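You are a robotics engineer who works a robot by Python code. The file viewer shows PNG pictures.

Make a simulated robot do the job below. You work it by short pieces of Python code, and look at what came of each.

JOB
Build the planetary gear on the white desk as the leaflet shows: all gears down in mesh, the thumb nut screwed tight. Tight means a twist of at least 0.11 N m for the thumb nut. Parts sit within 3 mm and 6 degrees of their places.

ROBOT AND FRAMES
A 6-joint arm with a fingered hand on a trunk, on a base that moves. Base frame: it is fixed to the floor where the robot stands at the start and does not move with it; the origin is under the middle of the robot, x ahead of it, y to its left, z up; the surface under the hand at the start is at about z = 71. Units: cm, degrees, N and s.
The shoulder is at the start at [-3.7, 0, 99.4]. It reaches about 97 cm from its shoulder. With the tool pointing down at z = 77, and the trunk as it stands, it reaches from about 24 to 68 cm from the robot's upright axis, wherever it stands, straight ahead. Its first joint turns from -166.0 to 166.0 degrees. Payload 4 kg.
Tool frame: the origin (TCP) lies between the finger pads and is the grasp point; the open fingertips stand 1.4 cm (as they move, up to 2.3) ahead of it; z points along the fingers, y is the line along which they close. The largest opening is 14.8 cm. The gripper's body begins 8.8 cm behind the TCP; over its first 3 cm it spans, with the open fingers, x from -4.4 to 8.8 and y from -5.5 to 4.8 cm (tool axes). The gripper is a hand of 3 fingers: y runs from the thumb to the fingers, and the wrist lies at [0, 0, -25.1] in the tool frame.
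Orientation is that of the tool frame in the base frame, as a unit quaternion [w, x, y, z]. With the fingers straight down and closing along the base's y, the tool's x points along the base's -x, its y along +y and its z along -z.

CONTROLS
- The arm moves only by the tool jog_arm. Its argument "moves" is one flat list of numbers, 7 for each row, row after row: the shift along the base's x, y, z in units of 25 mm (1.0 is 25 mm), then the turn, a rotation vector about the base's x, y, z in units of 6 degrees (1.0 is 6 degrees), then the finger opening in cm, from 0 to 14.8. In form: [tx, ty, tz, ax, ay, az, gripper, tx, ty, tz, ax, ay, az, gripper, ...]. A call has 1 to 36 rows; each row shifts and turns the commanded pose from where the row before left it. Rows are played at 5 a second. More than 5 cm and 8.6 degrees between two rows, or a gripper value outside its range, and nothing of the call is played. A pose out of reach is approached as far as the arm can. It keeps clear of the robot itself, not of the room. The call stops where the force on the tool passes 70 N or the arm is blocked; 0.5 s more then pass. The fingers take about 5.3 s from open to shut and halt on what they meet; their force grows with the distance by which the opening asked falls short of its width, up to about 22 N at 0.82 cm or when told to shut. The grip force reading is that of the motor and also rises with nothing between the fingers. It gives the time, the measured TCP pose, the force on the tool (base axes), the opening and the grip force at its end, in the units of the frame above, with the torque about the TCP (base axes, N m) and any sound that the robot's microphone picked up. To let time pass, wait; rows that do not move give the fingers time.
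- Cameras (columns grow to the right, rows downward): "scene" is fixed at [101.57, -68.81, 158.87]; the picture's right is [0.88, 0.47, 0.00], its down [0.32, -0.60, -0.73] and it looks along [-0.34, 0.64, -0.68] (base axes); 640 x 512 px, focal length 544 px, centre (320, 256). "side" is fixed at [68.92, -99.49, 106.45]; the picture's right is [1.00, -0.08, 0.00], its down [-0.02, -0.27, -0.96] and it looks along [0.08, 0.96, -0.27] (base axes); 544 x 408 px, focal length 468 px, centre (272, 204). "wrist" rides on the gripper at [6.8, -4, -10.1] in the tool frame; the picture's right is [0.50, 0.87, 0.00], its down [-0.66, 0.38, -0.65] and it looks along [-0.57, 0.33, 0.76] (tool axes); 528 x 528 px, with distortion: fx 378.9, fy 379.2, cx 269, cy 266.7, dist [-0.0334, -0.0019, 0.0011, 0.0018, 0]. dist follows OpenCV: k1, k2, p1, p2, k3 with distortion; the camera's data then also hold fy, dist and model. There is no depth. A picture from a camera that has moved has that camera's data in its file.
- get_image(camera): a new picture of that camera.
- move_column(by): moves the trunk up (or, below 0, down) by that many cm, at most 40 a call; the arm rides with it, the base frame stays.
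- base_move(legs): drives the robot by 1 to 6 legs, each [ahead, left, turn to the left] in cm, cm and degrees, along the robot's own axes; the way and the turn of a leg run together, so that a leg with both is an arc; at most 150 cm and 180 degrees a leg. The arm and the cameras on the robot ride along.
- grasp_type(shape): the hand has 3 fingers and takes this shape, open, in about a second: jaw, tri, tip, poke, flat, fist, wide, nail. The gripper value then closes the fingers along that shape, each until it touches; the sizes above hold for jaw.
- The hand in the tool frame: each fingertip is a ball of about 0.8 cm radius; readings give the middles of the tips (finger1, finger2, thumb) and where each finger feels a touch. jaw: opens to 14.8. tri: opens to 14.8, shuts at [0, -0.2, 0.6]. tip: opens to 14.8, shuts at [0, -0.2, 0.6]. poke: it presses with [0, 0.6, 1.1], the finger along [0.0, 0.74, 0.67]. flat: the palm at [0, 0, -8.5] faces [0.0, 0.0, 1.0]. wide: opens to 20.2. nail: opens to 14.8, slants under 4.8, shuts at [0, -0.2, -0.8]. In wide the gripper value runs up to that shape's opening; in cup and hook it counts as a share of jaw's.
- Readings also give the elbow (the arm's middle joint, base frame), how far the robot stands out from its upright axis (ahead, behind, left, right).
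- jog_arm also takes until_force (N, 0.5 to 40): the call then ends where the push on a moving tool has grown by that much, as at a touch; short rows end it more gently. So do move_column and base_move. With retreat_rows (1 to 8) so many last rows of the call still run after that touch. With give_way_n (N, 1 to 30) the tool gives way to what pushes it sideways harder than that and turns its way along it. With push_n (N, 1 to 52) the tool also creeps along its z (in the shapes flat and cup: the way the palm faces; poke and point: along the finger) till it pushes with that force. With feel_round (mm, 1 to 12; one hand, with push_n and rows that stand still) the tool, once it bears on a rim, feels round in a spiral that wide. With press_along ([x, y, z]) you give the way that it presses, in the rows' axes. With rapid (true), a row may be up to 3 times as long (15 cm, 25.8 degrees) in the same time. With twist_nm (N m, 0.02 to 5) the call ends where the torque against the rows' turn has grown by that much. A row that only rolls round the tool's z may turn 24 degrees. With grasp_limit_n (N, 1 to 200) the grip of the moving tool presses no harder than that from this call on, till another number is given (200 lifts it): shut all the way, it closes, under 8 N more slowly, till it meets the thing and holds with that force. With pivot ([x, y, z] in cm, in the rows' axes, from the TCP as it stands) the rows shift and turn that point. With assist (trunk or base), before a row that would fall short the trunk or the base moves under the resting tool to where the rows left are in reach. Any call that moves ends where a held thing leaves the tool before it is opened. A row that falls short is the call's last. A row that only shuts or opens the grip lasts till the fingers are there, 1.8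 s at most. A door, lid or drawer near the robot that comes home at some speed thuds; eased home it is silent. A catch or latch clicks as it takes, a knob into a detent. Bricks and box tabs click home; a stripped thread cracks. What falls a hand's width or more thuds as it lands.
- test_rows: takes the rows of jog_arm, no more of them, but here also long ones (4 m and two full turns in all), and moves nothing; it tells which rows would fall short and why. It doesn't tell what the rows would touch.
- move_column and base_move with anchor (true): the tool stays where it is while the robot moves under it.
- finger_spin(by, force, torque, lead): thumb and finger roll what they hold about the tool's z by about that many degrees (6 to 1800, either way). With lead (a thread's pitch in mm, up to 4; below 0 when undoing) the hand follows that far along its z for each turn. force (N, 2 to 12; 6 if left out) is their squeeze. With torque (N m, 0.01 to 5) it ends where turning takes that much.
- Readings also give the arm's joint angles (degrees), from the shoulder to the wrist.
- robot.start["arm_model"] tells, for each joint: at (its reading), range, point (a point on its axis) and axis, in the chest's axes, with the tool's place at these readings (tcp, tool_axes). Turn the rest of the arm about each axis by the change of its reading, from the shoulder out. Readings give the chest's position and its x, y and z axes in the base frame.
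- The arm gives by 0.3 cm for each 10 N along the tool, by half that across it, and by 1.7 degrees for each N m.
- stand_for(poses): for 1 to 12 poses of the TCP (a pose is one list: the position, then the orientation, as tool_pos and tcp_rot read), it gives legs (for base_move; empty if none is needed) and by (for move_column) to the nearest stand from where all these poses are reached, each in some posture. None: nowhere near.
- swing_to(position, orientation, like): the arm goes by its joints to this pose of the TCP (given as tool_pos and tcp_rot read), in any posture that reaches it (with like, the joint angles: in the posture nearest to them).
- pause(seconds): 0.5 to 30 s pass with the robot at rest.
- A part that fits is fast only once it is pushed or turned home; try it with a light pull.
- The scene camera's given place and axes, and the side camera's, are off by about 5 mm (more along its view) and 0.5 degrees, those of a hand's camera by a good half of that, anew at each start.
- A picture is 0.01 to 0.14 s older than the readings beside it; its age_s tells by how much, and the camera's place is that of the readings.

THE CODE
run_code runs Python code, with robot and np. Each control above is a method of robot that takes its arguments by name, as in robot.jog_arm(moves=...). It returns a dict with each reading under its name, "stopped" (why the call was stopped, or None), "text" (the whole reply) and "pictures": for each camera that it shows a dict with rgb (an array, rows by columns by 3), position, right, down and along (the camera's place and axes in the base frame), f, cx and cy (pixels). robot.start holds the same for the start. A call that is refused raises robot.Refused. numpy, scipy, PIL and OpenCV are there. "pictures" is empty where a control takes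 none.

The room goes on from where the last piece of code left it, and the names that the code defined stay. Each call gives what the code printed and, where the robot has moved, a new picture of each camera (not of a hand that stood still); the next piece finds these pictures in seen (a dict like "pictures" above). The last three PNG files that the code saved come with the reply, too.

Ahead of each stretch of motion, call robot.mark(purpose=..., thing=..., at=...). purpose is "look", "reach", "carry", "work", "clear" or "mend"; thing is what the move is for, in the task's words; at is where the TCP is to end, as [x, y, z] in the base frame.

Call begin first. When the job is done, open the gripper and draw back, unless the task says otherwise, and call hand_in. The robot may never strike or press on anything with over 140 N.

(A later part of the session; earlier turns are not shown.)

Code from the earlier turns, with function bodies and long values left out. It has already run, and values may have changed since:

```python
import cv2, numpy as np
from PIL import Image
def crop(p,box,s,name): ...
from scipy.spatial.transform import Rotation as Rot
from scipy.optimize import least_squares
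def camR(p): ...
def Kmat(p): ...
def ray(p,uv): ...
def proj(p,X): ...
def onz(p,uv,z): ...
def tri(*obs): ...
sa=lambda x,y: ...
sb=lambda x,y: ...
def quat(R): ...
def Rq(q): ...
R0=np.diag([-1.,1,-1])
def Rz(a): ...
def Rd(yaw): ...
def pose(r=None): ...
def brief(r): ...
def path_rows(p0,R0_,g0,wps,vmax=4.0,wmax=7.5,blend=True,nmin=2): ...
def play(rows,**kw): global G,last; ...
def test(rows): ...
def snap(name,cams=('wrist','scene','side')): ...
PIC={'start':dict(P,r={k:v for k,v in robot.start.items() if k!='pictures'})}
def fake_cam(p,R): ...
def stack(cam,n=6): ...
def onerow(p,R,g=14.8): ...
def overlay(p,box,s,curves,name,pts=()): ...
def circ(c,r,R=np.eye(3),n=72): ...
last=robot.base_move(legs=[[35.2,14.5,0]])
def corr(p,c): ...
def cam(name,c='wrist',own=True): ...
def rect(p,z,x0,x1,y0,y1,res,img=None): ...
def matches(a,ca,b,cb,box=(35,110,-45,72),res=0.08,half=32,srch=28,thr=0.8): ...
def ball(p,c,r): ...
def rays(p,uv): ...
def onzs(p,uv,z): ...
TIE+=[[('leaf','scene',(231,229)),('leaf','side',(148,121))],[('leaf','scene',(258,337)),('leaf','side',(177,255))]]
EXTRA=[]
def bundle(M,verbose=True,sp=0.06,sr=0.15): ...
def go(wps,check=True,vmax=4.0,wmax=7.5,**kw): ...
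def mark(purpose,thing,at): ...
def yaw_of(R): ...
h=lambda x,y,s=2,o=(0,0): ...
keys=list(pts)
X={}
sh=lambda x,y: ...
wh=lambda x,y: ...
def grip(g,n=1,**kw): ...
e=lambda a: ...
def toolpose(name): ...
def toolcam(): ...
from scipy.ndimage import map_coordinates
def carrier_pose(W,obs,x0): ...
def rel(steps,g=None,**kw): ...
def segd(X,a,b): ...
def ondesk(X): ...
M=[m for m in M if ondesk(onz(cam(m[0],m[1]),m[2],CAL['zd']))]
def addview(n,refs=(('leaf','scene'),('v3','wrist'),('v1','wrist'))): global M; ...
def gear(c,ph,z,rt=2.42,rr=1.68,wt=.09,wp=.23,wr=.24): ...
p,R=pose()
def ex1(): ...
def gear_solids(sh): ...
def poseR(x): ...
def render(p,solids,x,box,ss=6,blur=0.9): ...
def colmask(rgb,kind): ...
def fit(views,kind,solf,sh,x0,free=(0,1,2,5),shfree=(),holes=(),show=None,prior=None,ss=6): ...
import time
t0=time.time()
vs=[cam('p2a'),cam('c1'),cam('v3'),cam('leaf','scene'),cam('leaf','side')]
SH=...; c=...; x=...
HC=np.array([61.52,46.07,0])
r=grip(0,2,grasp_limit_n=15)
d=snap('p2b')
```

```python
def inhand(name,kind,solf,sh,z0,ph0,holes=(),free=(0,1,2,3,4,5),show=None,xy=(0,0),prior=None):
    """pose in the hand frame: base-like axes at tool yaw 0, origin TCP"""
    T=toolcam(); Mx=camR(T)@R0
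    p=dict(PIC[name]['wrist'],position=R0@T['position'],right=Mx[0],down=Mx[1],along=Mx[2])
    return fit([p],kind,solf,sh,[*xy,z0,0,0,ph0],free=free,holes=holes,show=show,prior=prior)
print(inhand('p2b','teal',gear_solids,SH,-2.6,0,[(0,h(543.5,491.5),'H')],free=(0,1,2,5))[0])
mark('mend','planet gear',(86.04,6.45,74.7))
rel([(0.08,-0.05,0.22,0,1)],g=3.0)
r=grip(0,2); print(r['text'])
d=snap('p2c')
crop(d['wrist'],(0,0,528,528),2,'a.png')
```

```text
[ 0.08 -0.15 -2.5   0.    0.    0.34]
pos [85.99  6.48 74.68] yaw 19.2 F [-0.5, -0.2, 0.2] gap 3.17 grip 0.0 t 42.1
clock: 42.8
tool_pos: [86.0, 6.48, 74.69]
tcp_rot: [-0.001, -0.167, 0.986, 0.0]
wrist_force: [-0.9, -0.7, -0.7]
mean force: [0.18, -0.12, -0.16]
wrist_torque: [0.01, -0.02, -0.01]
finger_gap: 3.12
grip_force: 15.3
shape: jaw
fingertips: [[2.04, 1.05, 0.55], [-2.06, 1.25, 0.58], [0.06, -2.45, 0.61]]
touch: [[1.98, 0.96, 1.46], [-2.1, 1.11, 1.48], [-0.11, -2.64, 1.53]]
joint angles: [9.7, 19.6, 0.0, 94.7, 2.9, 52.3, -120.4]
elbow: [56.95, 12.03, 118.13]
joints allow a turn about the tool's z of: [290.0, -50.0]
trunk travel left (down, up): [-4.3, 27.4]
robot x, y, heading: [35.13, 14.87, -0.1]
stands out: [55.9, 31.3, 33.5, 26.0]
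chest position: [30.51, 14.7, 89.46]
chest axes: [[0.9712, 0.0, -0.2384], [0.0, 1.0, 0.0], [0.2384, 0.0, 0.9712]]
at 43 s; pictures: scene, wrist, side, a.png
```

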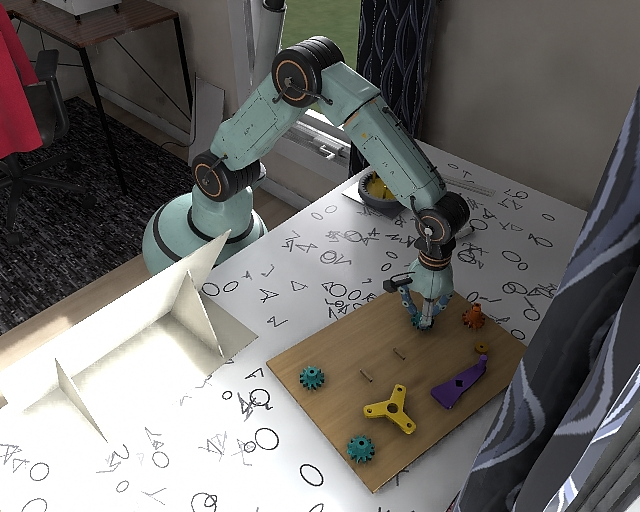

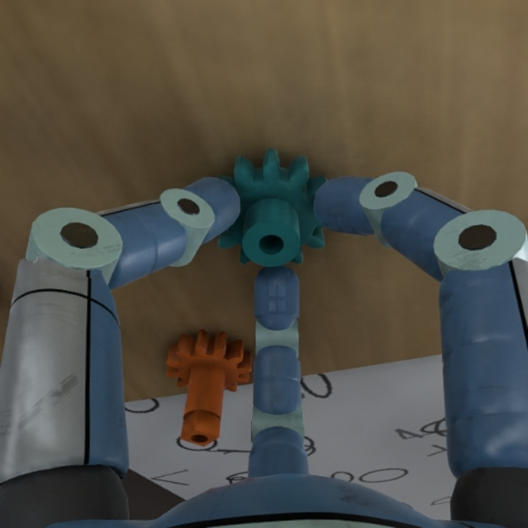

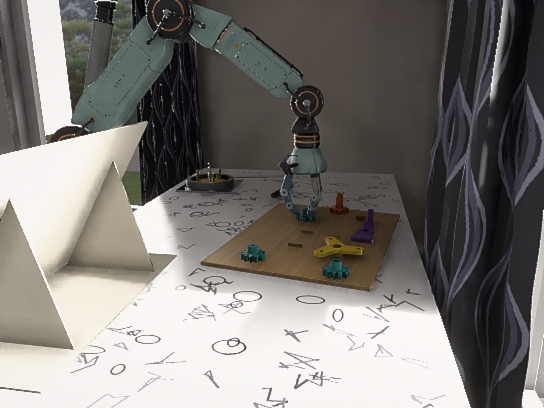

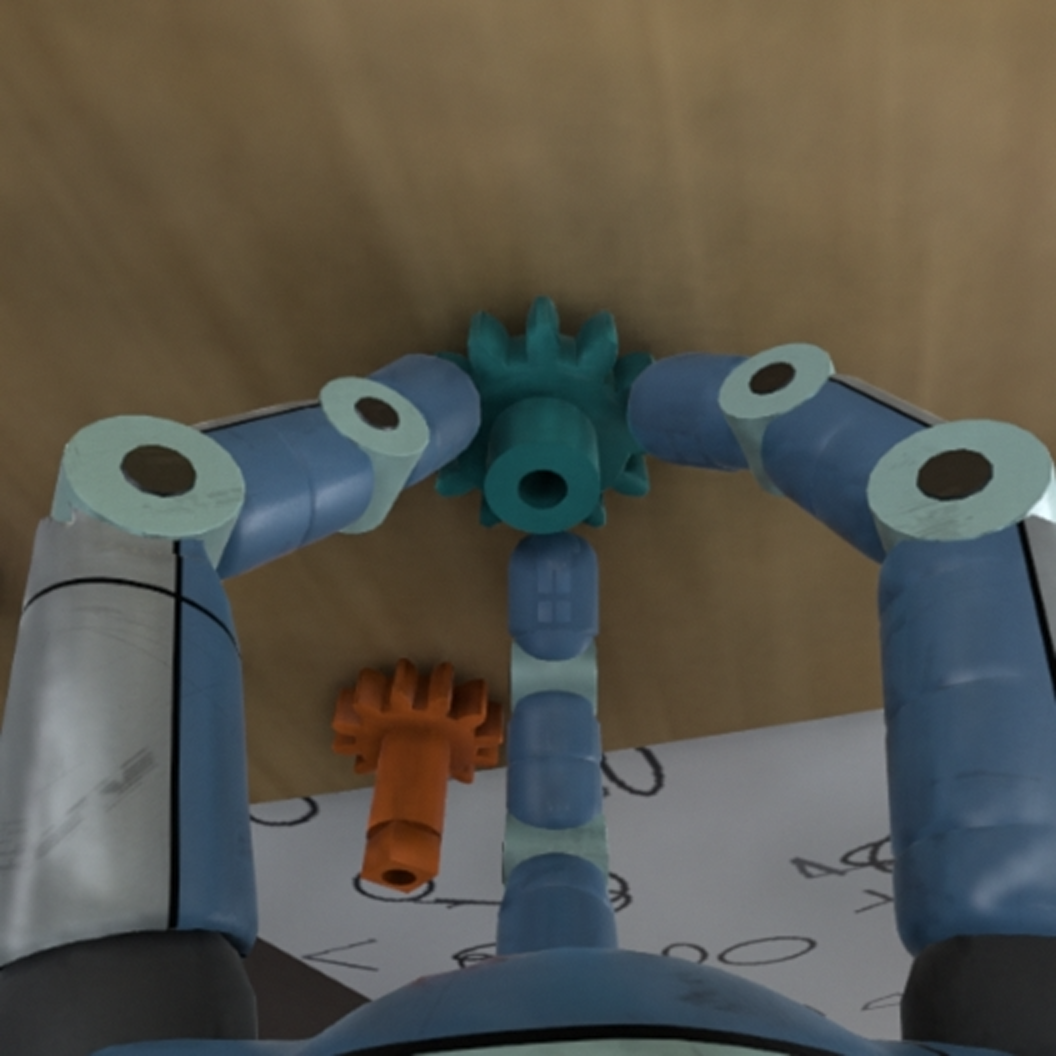

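```python
print(inhand('p2c','teal',gear_solids,SH,-2.7,0,[(0,h(542.5,488),'H')],free=(0,1,2,5))[0])
rel([(0.06,-0.08,0.17,0,1)],g=3.1); print(last['text'])
r=grip(0,2); print(r['text'])
d=snap('p2d')
crop(d['wrist'],(0,0,528,528),2,'a.png')
```

```text
[ 0.03 -0.2  -2.5   0.    0.    0.23]
pos [86.2   6.39 74.8 ] yaw 19.2 F [-0.1, -0.9, -1.1] gap 3.07 grip 0.1 t 43.5
clock: 43.5
tool_pos: [86.2, 6.39, 74.8]
tcp_rot: [-0.001, -0.167, 0.986, 0.0]
wrist_force: [-0.1, -0.9, -1.1]
wrist_torque: [0.0, 0.0, 0.01]
finger_gap: 3.07
grip_force: 0.1
shape: jaw
fingertips: [[2.0, 1.19, 0.55], [-2.09, 1.19, 0.64], [0.06, -2.45, 0.61]]
touch: [[1.98, 1.03, 1.41], [-2.23, 1.0, 1.47], [-0.05, -2.65, 1.57]]
joint angles: [9.9, 19.6, 0.0, 94.4, 2.9, 52.6, -120.5]
elbow: [56.95, 12.03, 118.13]
joints allow a turn about the tool's z of: [290.0, -50.0]
trunk travel left (down, up): [-4.3, 27.4]
robot x, y, heading: [35.13, 14.87, -0.1]
stands out: [56.0, 31.3, 33.5, 26.0]
chest position: [30.51, 14.7, 89.46]
chest axes: [[0.9712, 0.0, -0.2384], [0.0, 1.0, 0.0], [0.2384, 0.0, 0.9712]]
clock: 44.2
tool_pos: [86.2, 6.39, 74.79]
tcp_rot: [-0.001, -0.167, 0.986, 0.0]
wrist_force: [-0.2, 0.2, -0.2]
mean force: [0.03, -0.34, 0.05]
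wrist_torque: [-0.03, 0.0, -0.02]
finger_gap: 3.01
grip_force: 15.3
shape: jaw
fingertips: [[2.11, 1.21, 0.58], [-2.14, 1.15, 0.56], [0.06, -2.45, 0.61]]
touch: [[2.02, 0.99, 1.46], [-2.1, 1.13, 1.5], [-0.08, -2.62, 1.45]]
joint angles: [9.9, 19.6, 0.0, 94.4, 2.9, 52.6, -120.5]
elbow: [56.95, 12.03, 118.13]
joints allow a turn about the tool's z of: [290.0, -50.0]
trunk travel left (down, up): [-4.3, 27.4]
robot x, y, heading: [35.13, 14.87, -0.1]
stands out: [56.0, 31.3, 33.5, 26.0]
chest position: [30.51, 14.7, 89.46]
chest axes: [[0.9712, 0.0, -0.2384], [0.0, 1.0, 0.0], [0.2384, 0.0, 0.9712]]
at 44 s; pictures: scene, wrist, side, a.png
```

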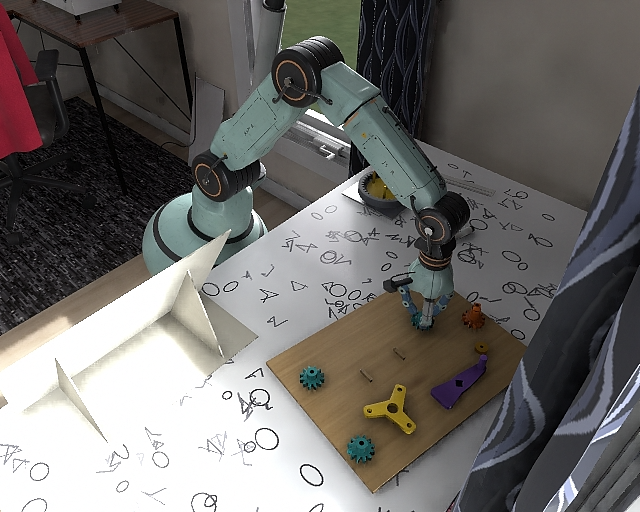

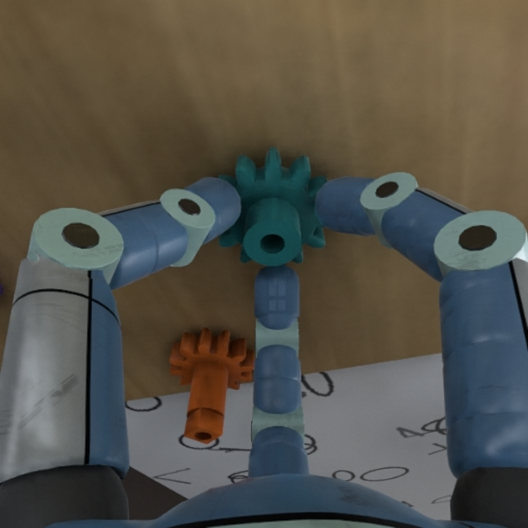

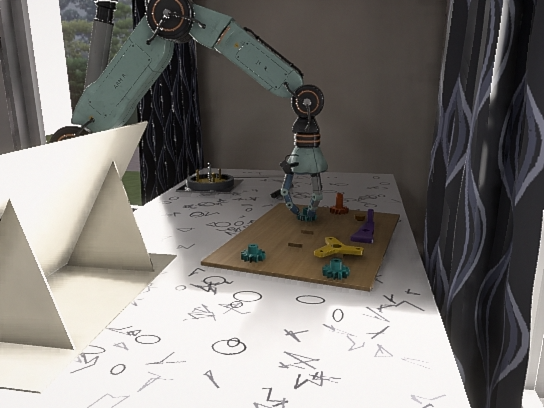

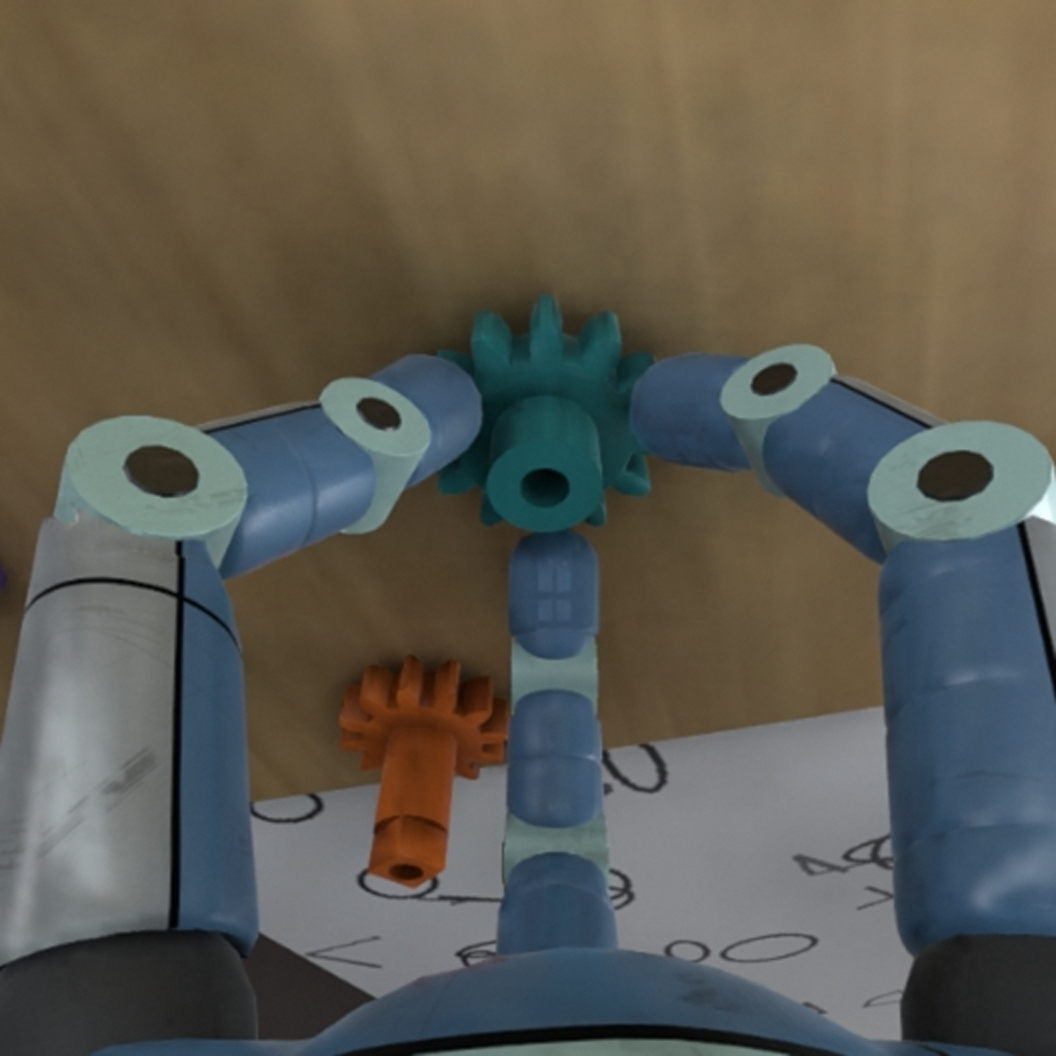

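```python
def reg(n,ref,zb=71.85):
    """register wrist view n to wrist view ref by desk and board texture"""
    pa,pb=cam(n),cam(ref); out=[]
    ga=cv2.cvtColor(pa['rgb'],cv2.COLOR_RGB2GRAY); gb=cv2.cvtColor(pb['rgb'],cv2.COLOR_RGB2GRAY)
    return ga,gb
for n,uv in(('p2b',(543.5,491.5)),('p2c',(542.5,488)),('p2d',(545.5,487))):
    x=inhand(n,'teal',gear_solids,SH,-2.7,0,[(0,h(*uv),'H')],free=(0,1,2,5),show=n+'.png')[0]
    x2=inhand(n,'teal',gear_solids,SH,-2.7,0,[(0,h(*uv),'H')])[0]
    print(n,x,x2,toolpose(n)[0])
ga=[cv2.cvtColor(PIC[n]['wrist']['rgb'],cv2.COLOR_RGB2GRAY) for n in('p2b','p2c','p2d')]
q=np.array([[271.5,245.5],[271,160],[197,441],[320,385],[410,435],[200,340]],np.float32)
for g in ga[1:]:
    q2,st,er=cv2.calcOpticalFlowPyrLK(ga[0],g,q,None,winSize=(21,21)); print((q2-q).ravel())
W=cam('p2b')
PP=np.array([onz(W,u,z) for u,z in zip(q,(74.38,72.5,76.66,70.85,70.85,72.5))])
for dv in np.eye(3)*0.1: print(dv,(proj(W,PP-dv)-proj(W,PP)).ravel())
```

```text
p2b [ 0.08 -0.16 -2.49  0.    0.    0.32] [ 0.08 -0.15 -2.51 -0.17  0.18  0.32] [85.86  6.49 74.57]
p2c [ 0.03 -0.2  -2.5   0.    0.    0.23] [ 0.03 -0.21 -2.5  -0.09  0.05  0.21] [85.93  6.39 74.69]
p2d [-0.01 -0.17 -2.52  0.    0.   -0.44] [-0.   -0.18 -2.53 -0.38  0.11 -0.54] [85.95  6.34 74.81]
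[-0.61 -1.67 -0.77 -1.83  1.84 -2.71  0.39 -2.34  0.01 -2.14  1.58 -2.18]
[ 0.61 -2.36  1.12 -1.67  5.49 -5.24  2.15 -3.95  1.11 -3.64  5.08 -4.46]
[0.1 0.  0. ] [ 2.19 -1.48  2.2  -1.76  1.4  -0.6   1.22 -0.53  1.14 -0.38  1.31 -0.79]
[0.  0.1 0. ] [-1.86 -1.73 -1.87 -2.05 -1.55 -0.72 -0.87 -0.62 -0.57 -0.43 -1.43 -0.92]
[0.  0.  0.1] [-0.02 -1.75 -0.01 -1.25  0.28 -2.05 -0.15 -1.31 -0.34 -1.21  0.26 -1.53]
at 44 s; pictures: p2b.png, p2c.png, p2d.png
```

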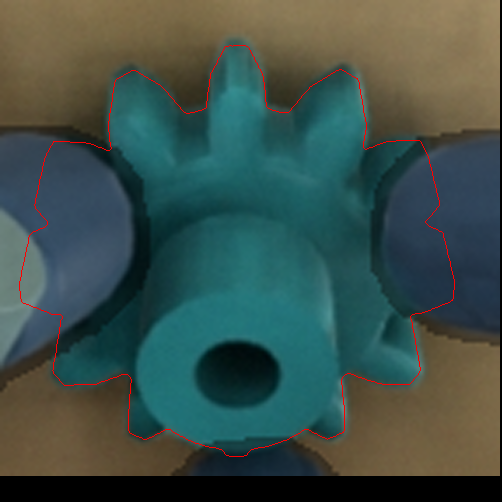

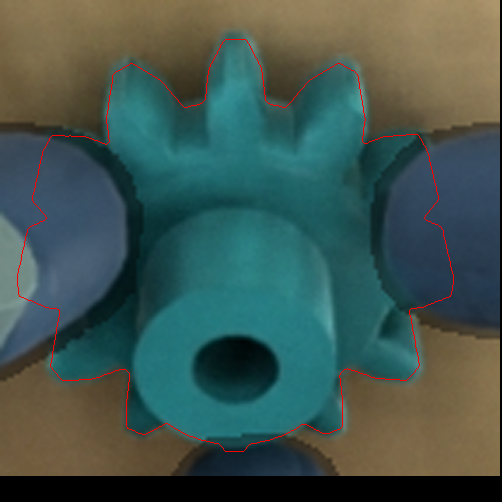

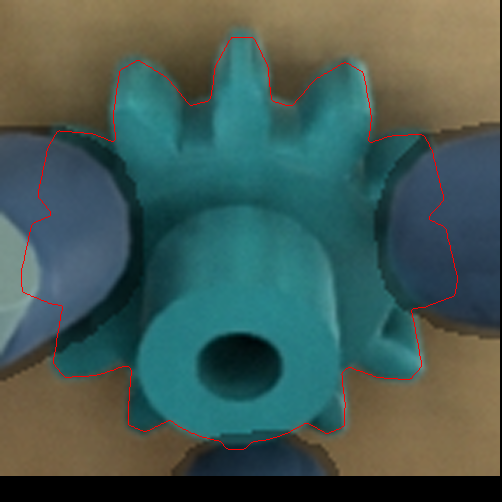

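```python
mark('mend','planet gear',(86.1,6.3,74.85))
grip(3.6)
rel([(0.05,-0.14,0.05,0,1)]); print(last.get('touch'))
snap('p2e'); print(inhand('p2e','teal',gear_solids,SH,-2.8,0,free=(0,1,2,5))[0])
r=grip(0,2); print(r['text'])
d=snap('p2f'); print(inhand('p2f','teal',gear_solids,SH,-2.8,0,free=(0,1,2,5),show='b.png')[0])
crop(d['wrist'],(0,0,528,528),2,'a.png')
```

```text
pos [86.19  6.23 74.85] yaw 19.2 F [0.3, -0.6, -0.8] gap 3.62 grip 0.0 t 45.7
None
[ 0.05 -0.12 -2.88  0.    0.   -0.51]
clock: 47.3
tool_pos: [86.1, 6.28, 74.94]
tcp_rot: [-0.001, -0.167, 0.986, 0.0]
wrist_force: [0.8, -1.3, -0.4]
mean force: [0.19, -0.18, 0.19]
wrist_torque: [-0.05, 0.02, -0.02]
finger_gap: 1.55
grip_force: 14.9
shape: jaw
fingertips: [[1.13, 0.52, 0.44], [-1.44, 0.82, 0.58], [-0.05, -1.4, 0.48]]
touch: [[0.57, 0.52, 0.46], [-0.98, 0.58, 0.58], [-0.09, -0.98, 0.48]]
joint angles: [10.0, 19.7, 0.0, 94.1, 2.9, 52.7, -120.7]
elbow: [56.84, 11.96, 117.87]
joints allow a turn about the tool's z of: [290.0, -50.0]
trunk travel left (down, up): [-4.3, 27.4]
robot x, y, heading: [35.13, 14.87, -0.1]
stands out: [56.1, 31.3, 33.5, 26.0]
chest position: [30.51, 14.7, 89.46]
chest axes: [[0.9712, 0.0, -0.2384], [0.0, 1.0, 0.0], [0.2384, 0.0, 0.9712]]
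[ 0.12 -0.03 -2.82  0.    0.   -3.08]
at 47 s; pictures: scene, wrist, side, b.png, a.png
```

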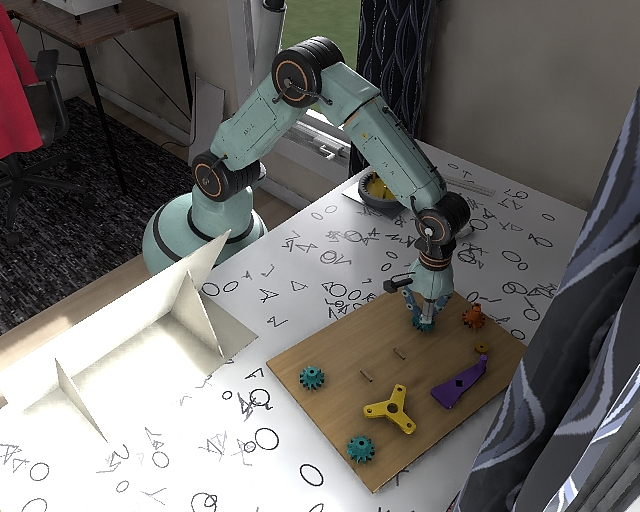

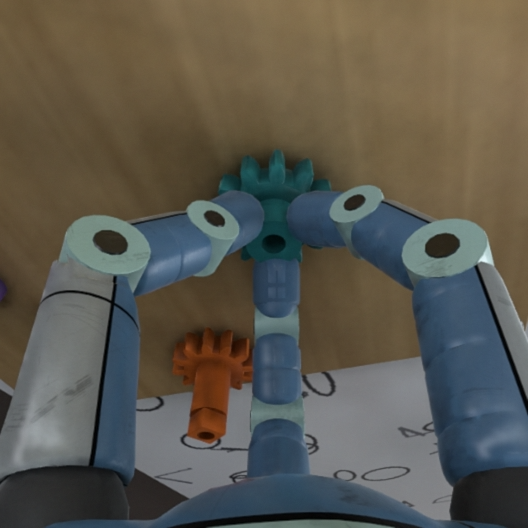

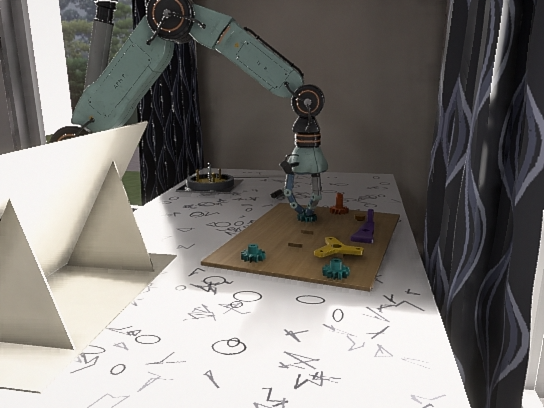

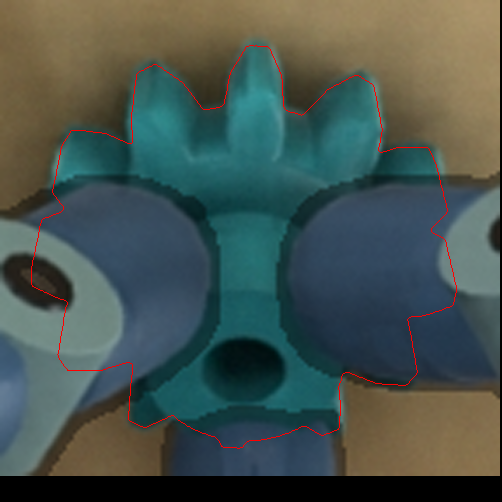

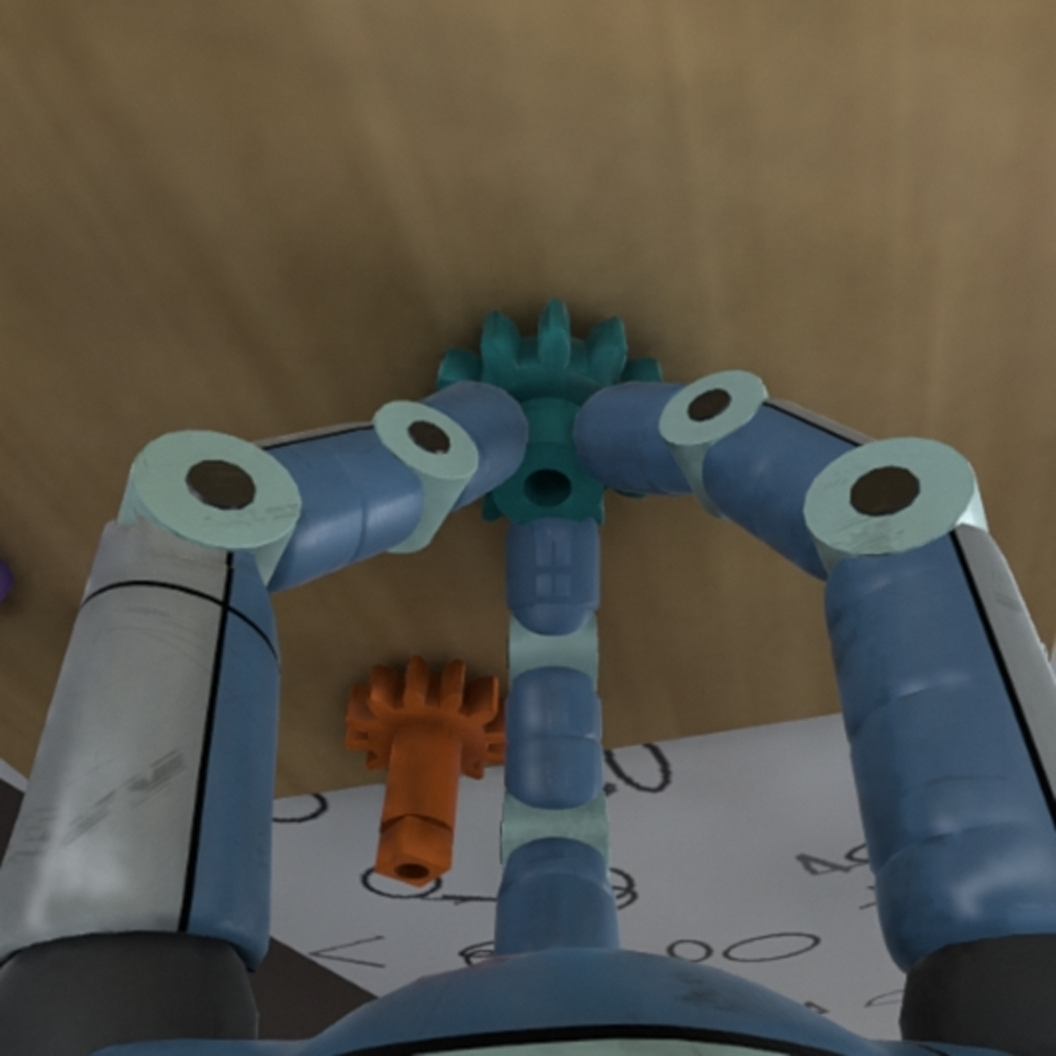

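```python
def holefit(p,uv,r=11,ch=1,verbose=False):
    g=cv2.GaussianBlur(p['rgb'][...,ch].astype(np.float32),(0,0),0.6); uv=np.array(uv,float)
    for it in range(3):
        P=[]
        for a in np.linspace(0,2*np.pi,48,endpoint=False):
            rs=np.arange(r*0.55,r*1.45,0.1); v=map_coordinates(g,[uv[1]+rs*np.sin(a),uv[0]+rs*np.cos(a)],order=3,prefilter=False)
            k=np.argmax(np.gradient(v)); P.append(uv+rs[k]*np.array([np.cos(a),np.sin(a)]))
        P=np.array(P,np.float32); el=cv2.fitEllipse(P)
        a=np.radians(el[2]); q=(P-el[0])@np.array([[np.cos(a),-np.sin(a)],[np.sin(a),np.cos(a)]]); er=np.abs(np.hypot(*(q/(np.array(el[1])/2)).T)-1)
        el=cv2.fitEllipse(P[er<=np.percentile(er,80)]); uv=np.array(el[0])
    if verbose: print('hole',uv,np.array(el[1]))
    return uv
W=cam('h4')
pinsW=[onz(W,h(*u),76.1) for u in((550.5,513),(238,88),(878,92))]
print(pinsW,np.mean(pinsW,0),onz(W,h(566,350),78.47),carrier_pose(W,np.array([h(551,184.5),h(550.5,513),h(238,88),h(878,92)]),[61.4,46.2,72,0,0,45])[0])
mark('carry','planet gear',(*pinsW[0][:2],75.5))
rel([(0,0,0.6,0,1),(0,0,3,0,2)])
d=snap('p2g')
for n in('p2e','p2f','p2g'):
    uv=holefit(PIC[n]['wrist'],(273.5,243),verbose=True)
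    print(n,inhand(n,'teal',gear_solids,SH,-2.8,0,[(0,uv,'H')],show=n+'.png')[0])
print(last['fingertips'],last.get('touch'))
```

```text
[array([64.49, 49.09, 76.1 ]), array([62.72, 41.97, 76.1 ]), array([57.43, 47.19, 76.1 ])] [61.54 46.08 76.1 ] [61.51 46.16 78.47] [61.49 46.02 72.64 -0.58  0.58 45.44]
pos [86.15  6.33 78.63] yaw 19.2 F [0.7, 0.4, 1.0] gap 1.55 grip 14.9 t 48.4
hole [272.81 238.85] [19.09 23.96]
p2e [ 0.04 -0.12 -2.88 -0.27  0.27 -0.53]
hole [273.23 243.49] [18.78 23.76]
p2f [ 0.08 -0.03 -2.78  0.08  1.79 -2.69]
hole [273.22 243.48] [18.76 23.74]
p2g [ 0.11 -0.01 -2.86 -0.05  2.37 -2.7 ]
[[1.13, 0.52, 0.44], [-1.44, 0.82, 0.58], [-0.05, -1.4, 0.48]] [[0.6, 0.5, 0.52], [-1.08, 0.49, 0.49], [-0.12, -0.88, 0.5]]
at 48 s; pictures: scene, wrist, side, p2e.png, p2f.png, p2g.png
```

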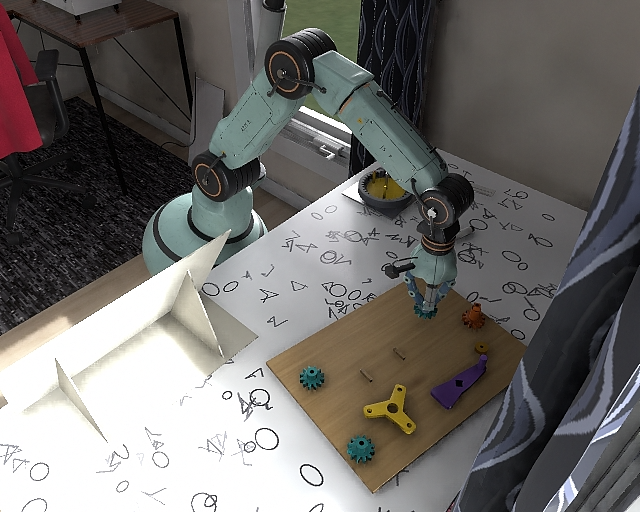

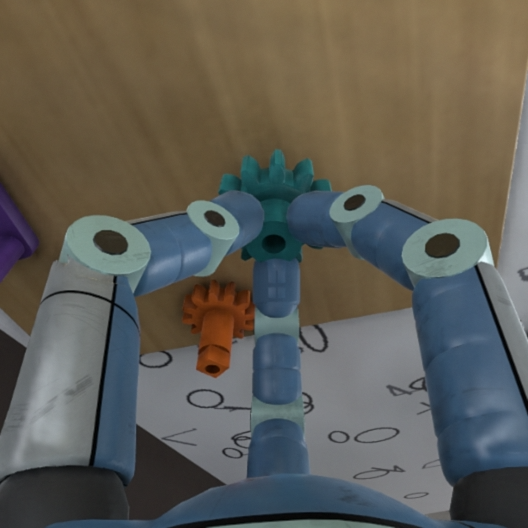

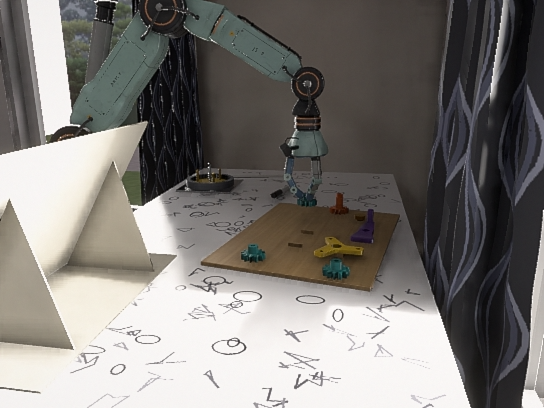

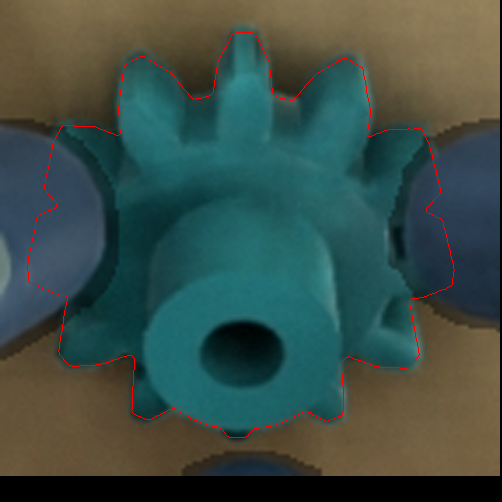

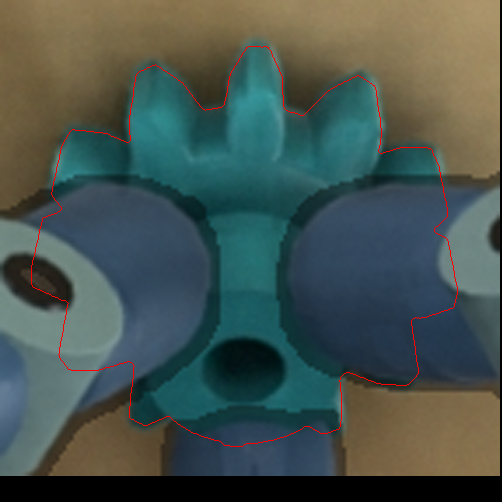

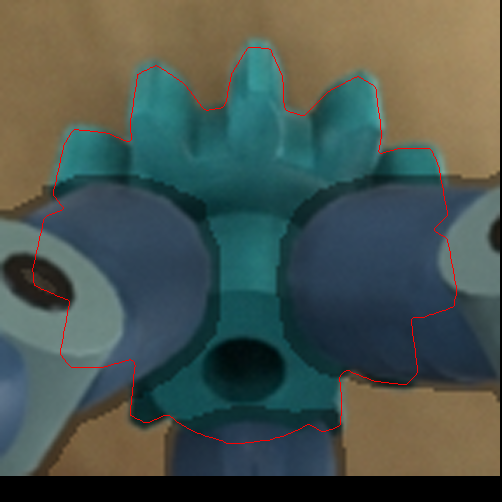

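```python
def place_pose(xh,target,ph):
    """TCP pose that puts the held part (hand-frame pose xh) upright at target with yaw ph"""
    Rh=Rz(ph)@poseR(xh).T
    return np.array(target,float)-Rh@xh[:3],Rh@R0
xh=np.array([0.1,-0.02,-2.83,0,1.6,-2.7])
TH=45.5; GAP=5.32
PIN=lambda k:HC+4.2*e(TH+120*k)
pt,Rt=place_pose(xh,PIN(0)+[0,0,76.8],3*GAP-2*TH+90); print(pt,yaw_of(Rt))
p,R=pose()
go([(p+[-1,3,3.5],R,0),(pt+[0.5,-0.8,3],Rt,0),(pt,Rt,0)])
d=snap('i1'); print(holefit(d['wrist'],(273.5,243)))
def hcurves(c=None,th=None,dz=0):
    c=HC if c is None else c; th=TH if th is None else th
    return [circ(c+[0,0,72.5+dz],5.2),circ(c+[0,0,73.85+dz],7.3),circ(c+[0,0,78.47+dz],.19)]+[circ(c+4.2*e(th+120*k)+[0,0,76.12+dz],.29) for k in range(3)]
overlay(cam('i1'),(0,0,528,300),3,hcurves(),'a.png'); overlay(cam('h4'),(0,0,528,300),3,hcurves(),'b.png');
```

```text
[64.29 49.03 79.63] 17.660000000000007
15 rows; pos [64.32 49.   79.46] err [ 0.03 -0.03 -0.17] rot err [0.08 0.1  0.29] F [-0.3, 0.8, 0.6] gap 1.52 grip 15.2
[274.28 243.04]
at 52 s; pictures: scene, wrist, side, a.png, b.png
```

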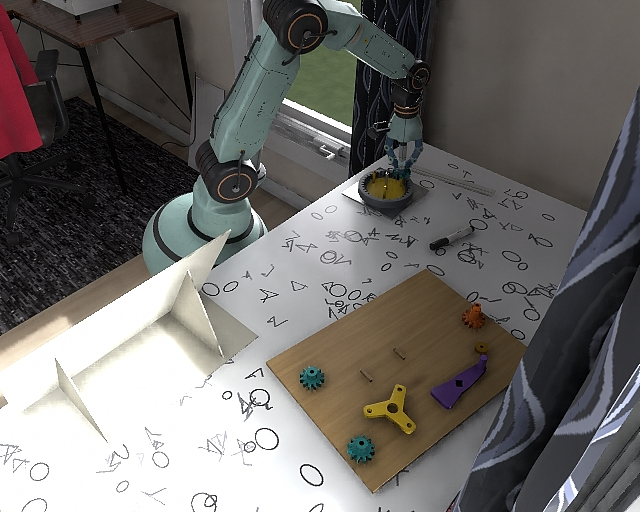

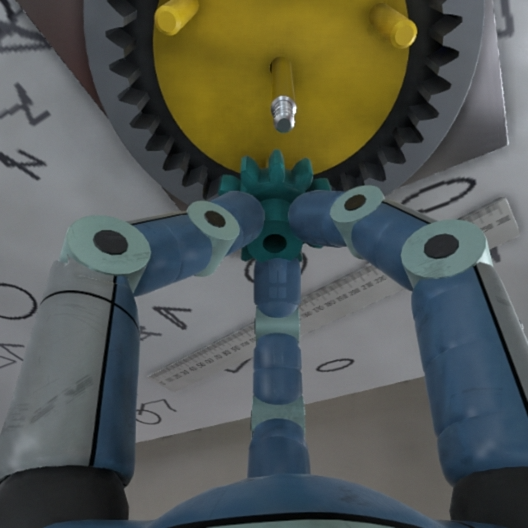

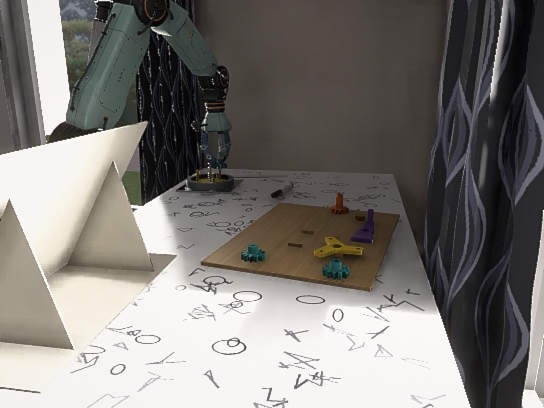

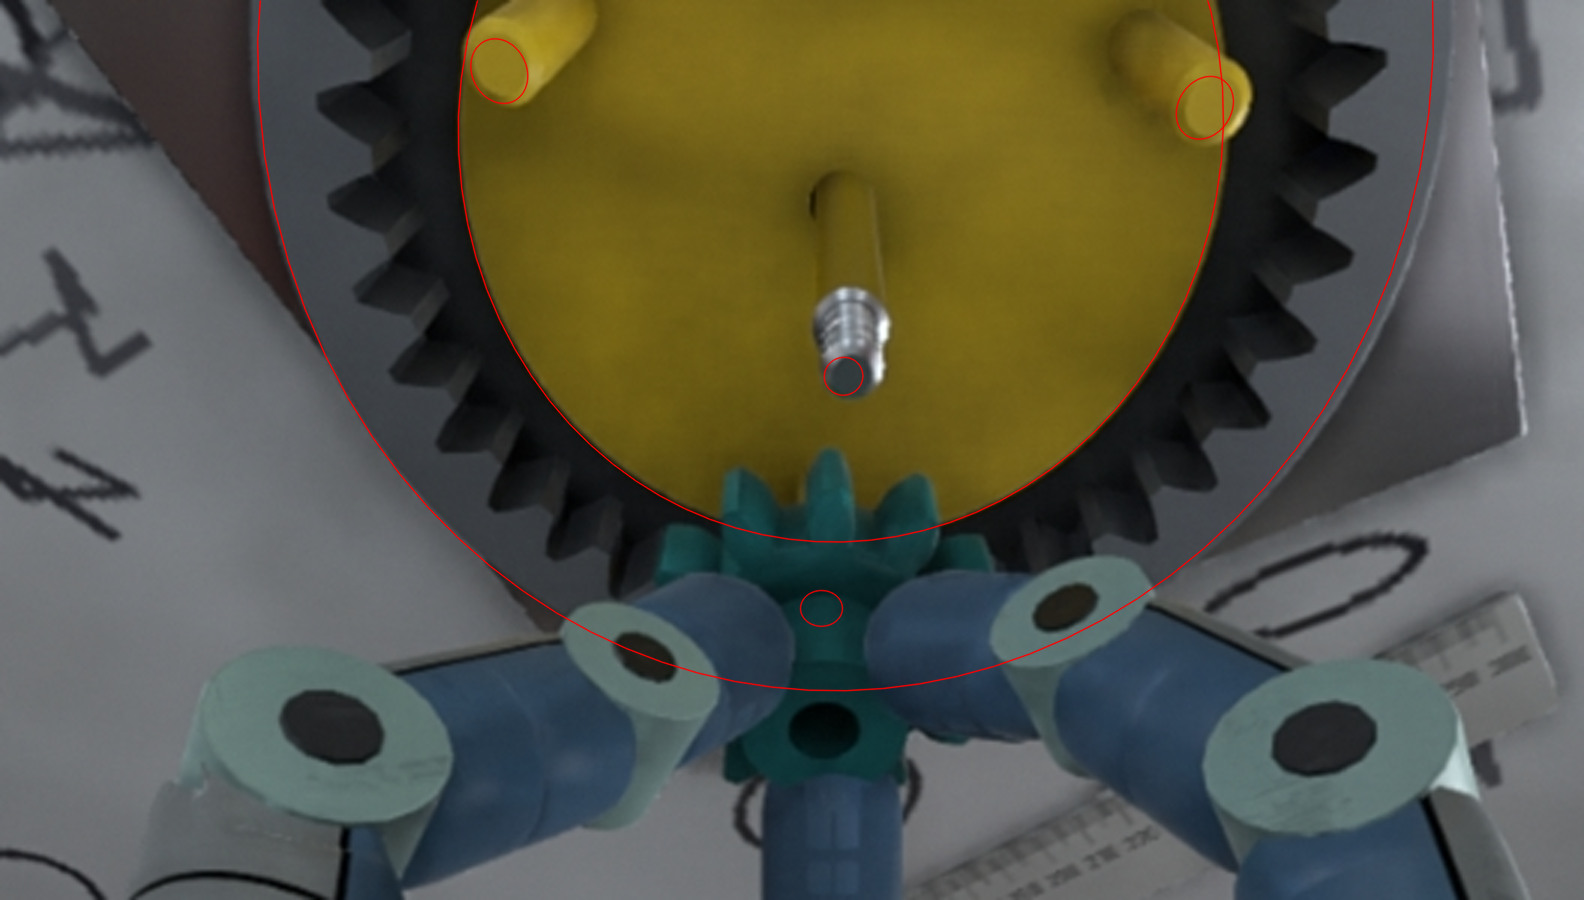

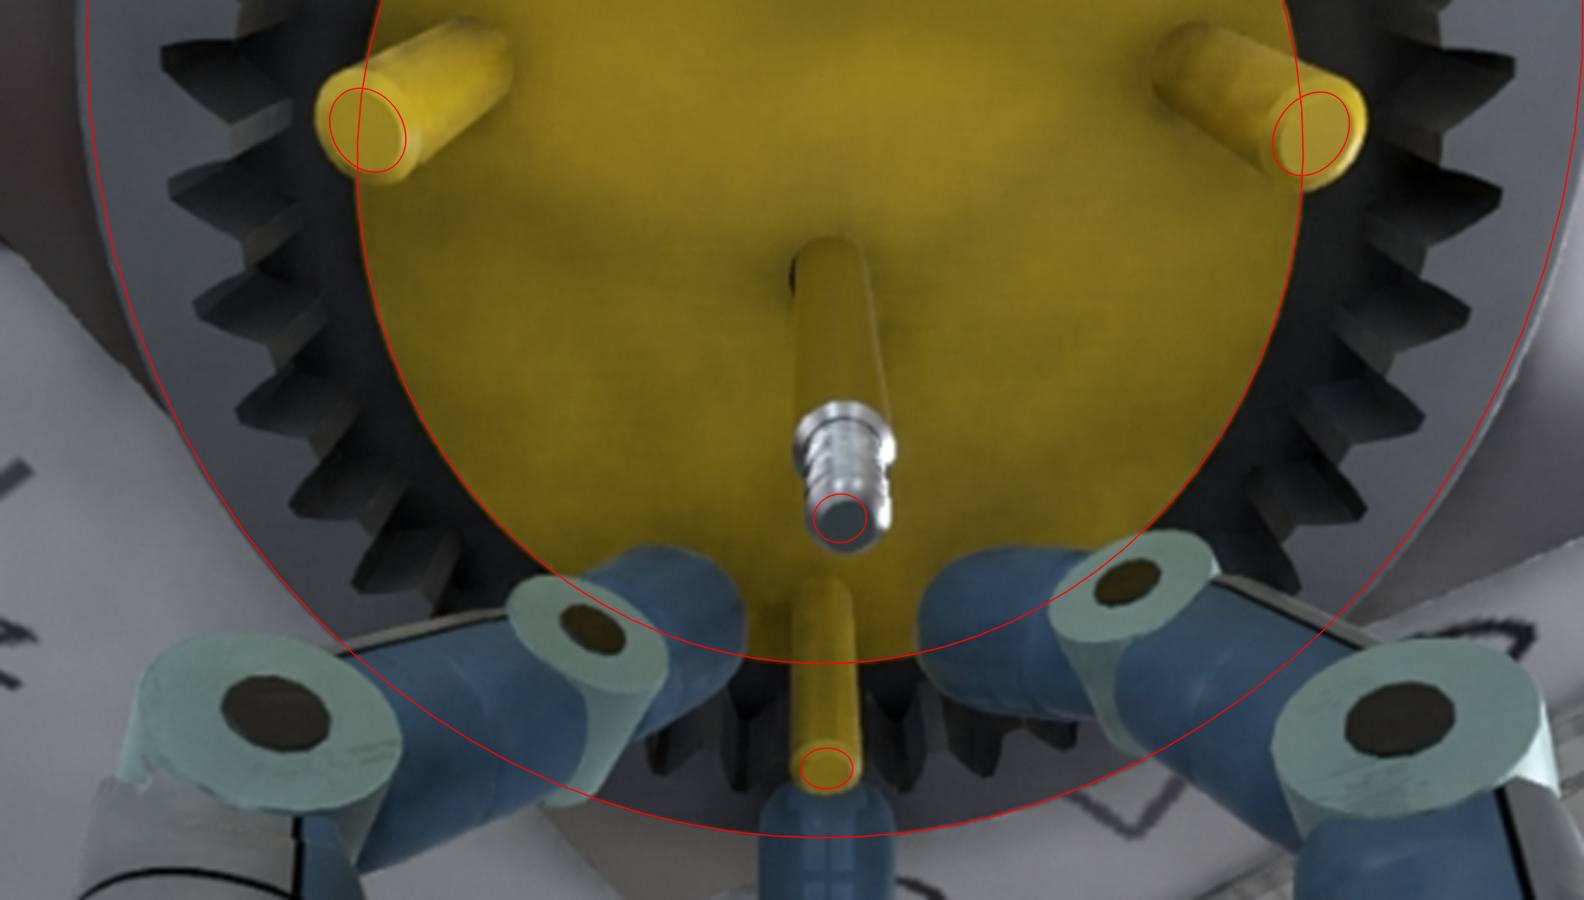

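```python
h3x=lambda x,y:h(x,y,3)
addview('i1')
TIE[-1].append(('i1','wrist',h3x(848.5,380))); TSH=TIE[-1]
TIE.append([('i1','wrist',h3x(495,73)),('h3','wrist',h(239,88))]); TIE.append([('i1','wrist',h3x(1212,106)),('h3','wrist',h(877,92))])
bundle(M,False)
for t in TIE[-3:]: print(tri(*[(cam(a,c),u) for a,c,u in t]))
def pins_from(W,obs,z=76.22,th0=None):
    """obs: {k:uv}; returns centre and azimuth of pin 0"""
    def f(x): return np.concatenate([proj(W,np.array([x[0],x[1],x[3]])+4.2*e(x[2]+120*k))[0]-uv for k,uv in obs.items()]+[[(x[3]-z)*10]])
    s=least_squares(f,[*HC[:2],TH if th0 is None else th0,z]); return s.x
print('h3',pins_from(cam('h3'),{0:h(551,512),2:h(239,88),1:h(877,92)}),pins_from(cam('h3'),{2:h(239,88),1:h(877,92)}))
W=cam('i1'); c=pins_from(W,{2:h3x(495,73),1:h3x(1212,106)}); pin=np.array([c[0],c[1],c[3]])+4.2*e(c[2]); print(c,pin)
uv=holefit(W,(274,243))
x,_,_=fit([W],'teal',gear_solids,SH,[64.45,49.05,76.7,0,0,15],free=range(6),holes=[(0,uv,'H')],show='a.png'); print(x)
print(inhand('i1','teal',gear_solids,SH,-2.8,0,[(0,uv,'H')])[0],toolpose('i1')[0])
```

```text
{'wrist': array([ 0.06, -0.2 ,  0.06, -0.26, -0.02, -0.21]), 'scene': array([-0.48, -0.34, -0.36, -0.32, -0.02, -0.04]), 'side': array([ 0.17, -0.06, -0.26,  0.18,  0.48, -0.25]), 'zd': np.float64(70.85589696179365)}
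sd [0.06 0.07 0.07 0.04 0.05 0.19 0.06 0.09 0.04 0.21 0.16 0.2  0.05 0.08 0.1  0.19 0.17 0.24 0.15]
(array([61.51, 46.1 , 78.48]), [array([-0.2,  0.1]), array([0.1, 0. ]), array([-0.2,  0. ]), array([ 0.1, -0. ]), array([-0.2, -0.1])])
(array([62.51, 42.  , 76.72]), [array([-0. , -0.2]), array([0. , 0.3])])
(array([57.35, 47.31, 75.63]), [array([-0.1,  0.3]), array([ 0.1, -0.4])])
h3 [61.53 45.99 45.54 76.24] [61.54 45.99 45.45 76.29]
[61.49 46.03 45.71 76.29] [64.42 49.04 76.29]
[64.36 48.87 76.63 -0.76 -0.88 15.23]
[ 0.11 -0.05 -2.82 -1.23  0.91 -2.59] [64.17 48.85 79.44]
at 52 s; pictures: a.png
```

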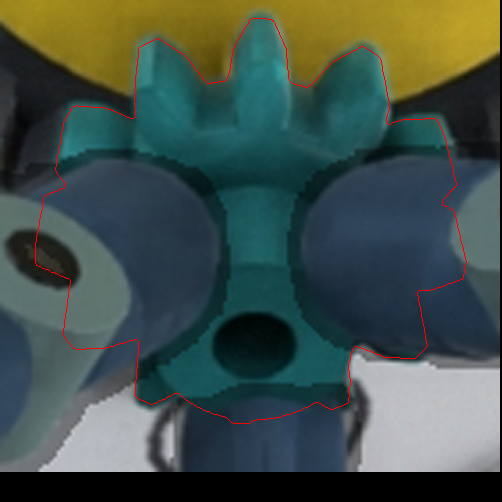

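```python
rel([(0.09,0.13,-0.1,(0.5,0.6,-0.2),1),(0,0,-0.8,0,3),(0,0,-3.2,0,8)],until_force=4); print(last['text'])
d=snap('i2'); W=cam('i2'); uv=holefit(W,(274,243)); 
print(inhand('i2','teal',gear_solids,SH,-2.8,0,free=(0,1,2,5))[0],toolpose('i2')[0])
crop(d['wrist'],(0,0,528,528),2,'a.png');crop(d['side'],(170,120,260,200),9,'b.png')
```

```text
STOPPED stopped in row 11: the force on the tool changed by as much as was asked; the commanded pose now lies on the row's line, as far along as the tool got
pos [64.26 49.08 76.57] yaw 17.5 F [-1.0, -1.3, 0.0] gap 1.61 grip 10.6 t 54.5
clock: 54.5
tool_pos: [64.26, 49.08, 76.57]
tcp_rot: [0.012, -0.152, 0.988, 0.007]
wrist_force: [-1.0, -1.3, 0.0]
wrist_torque: [-0.02, 0.06, -0.03]
finger_gap: 1.61
grip_force: 10.6
shape: jaw
fingertips: [[1.18, 0.61, 0.57], [-1.44, 0.8, 0.5], [0.01, -1.5, 0.45]]
touch: [[0.78, 0.47, 0.55], [-0.95, 0.45, 0.41], [-0.03, -0.87, 0.57]]
joint angles: [-51.9, 12.7, 0.0, 110.7, -15.1, 47.4, -46.4]
elbow: [48.84, 24.35, 121.61]
joints allow a turn about the tool's z of: [220.0, -120.0]
trunk travel left (down, up): [-4.3, 27.4]
robot x, y, heading: [35.14, 14.87, -0.1]
stands out: [34.1, 31.3, 39.6, 26.0]
chest position: [30.51, 14.71, 89.46]
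chest axes: [[0.9712, 0.0, -0.2384], [0.0, 1.0, -0.0001], [0.2384, 0.0001, 0.9712]]
stopped in row 11: the force on the tool changed by as much as was asked; the commanded pose now lies on the row's line, as far along as the tool got
[ 0.19 -0.   -2.86  0.    0.   -3.11] [64.23 48.91 76.59]
at 55 s; pictures: scene, wrist, side, a.png, b.png
```

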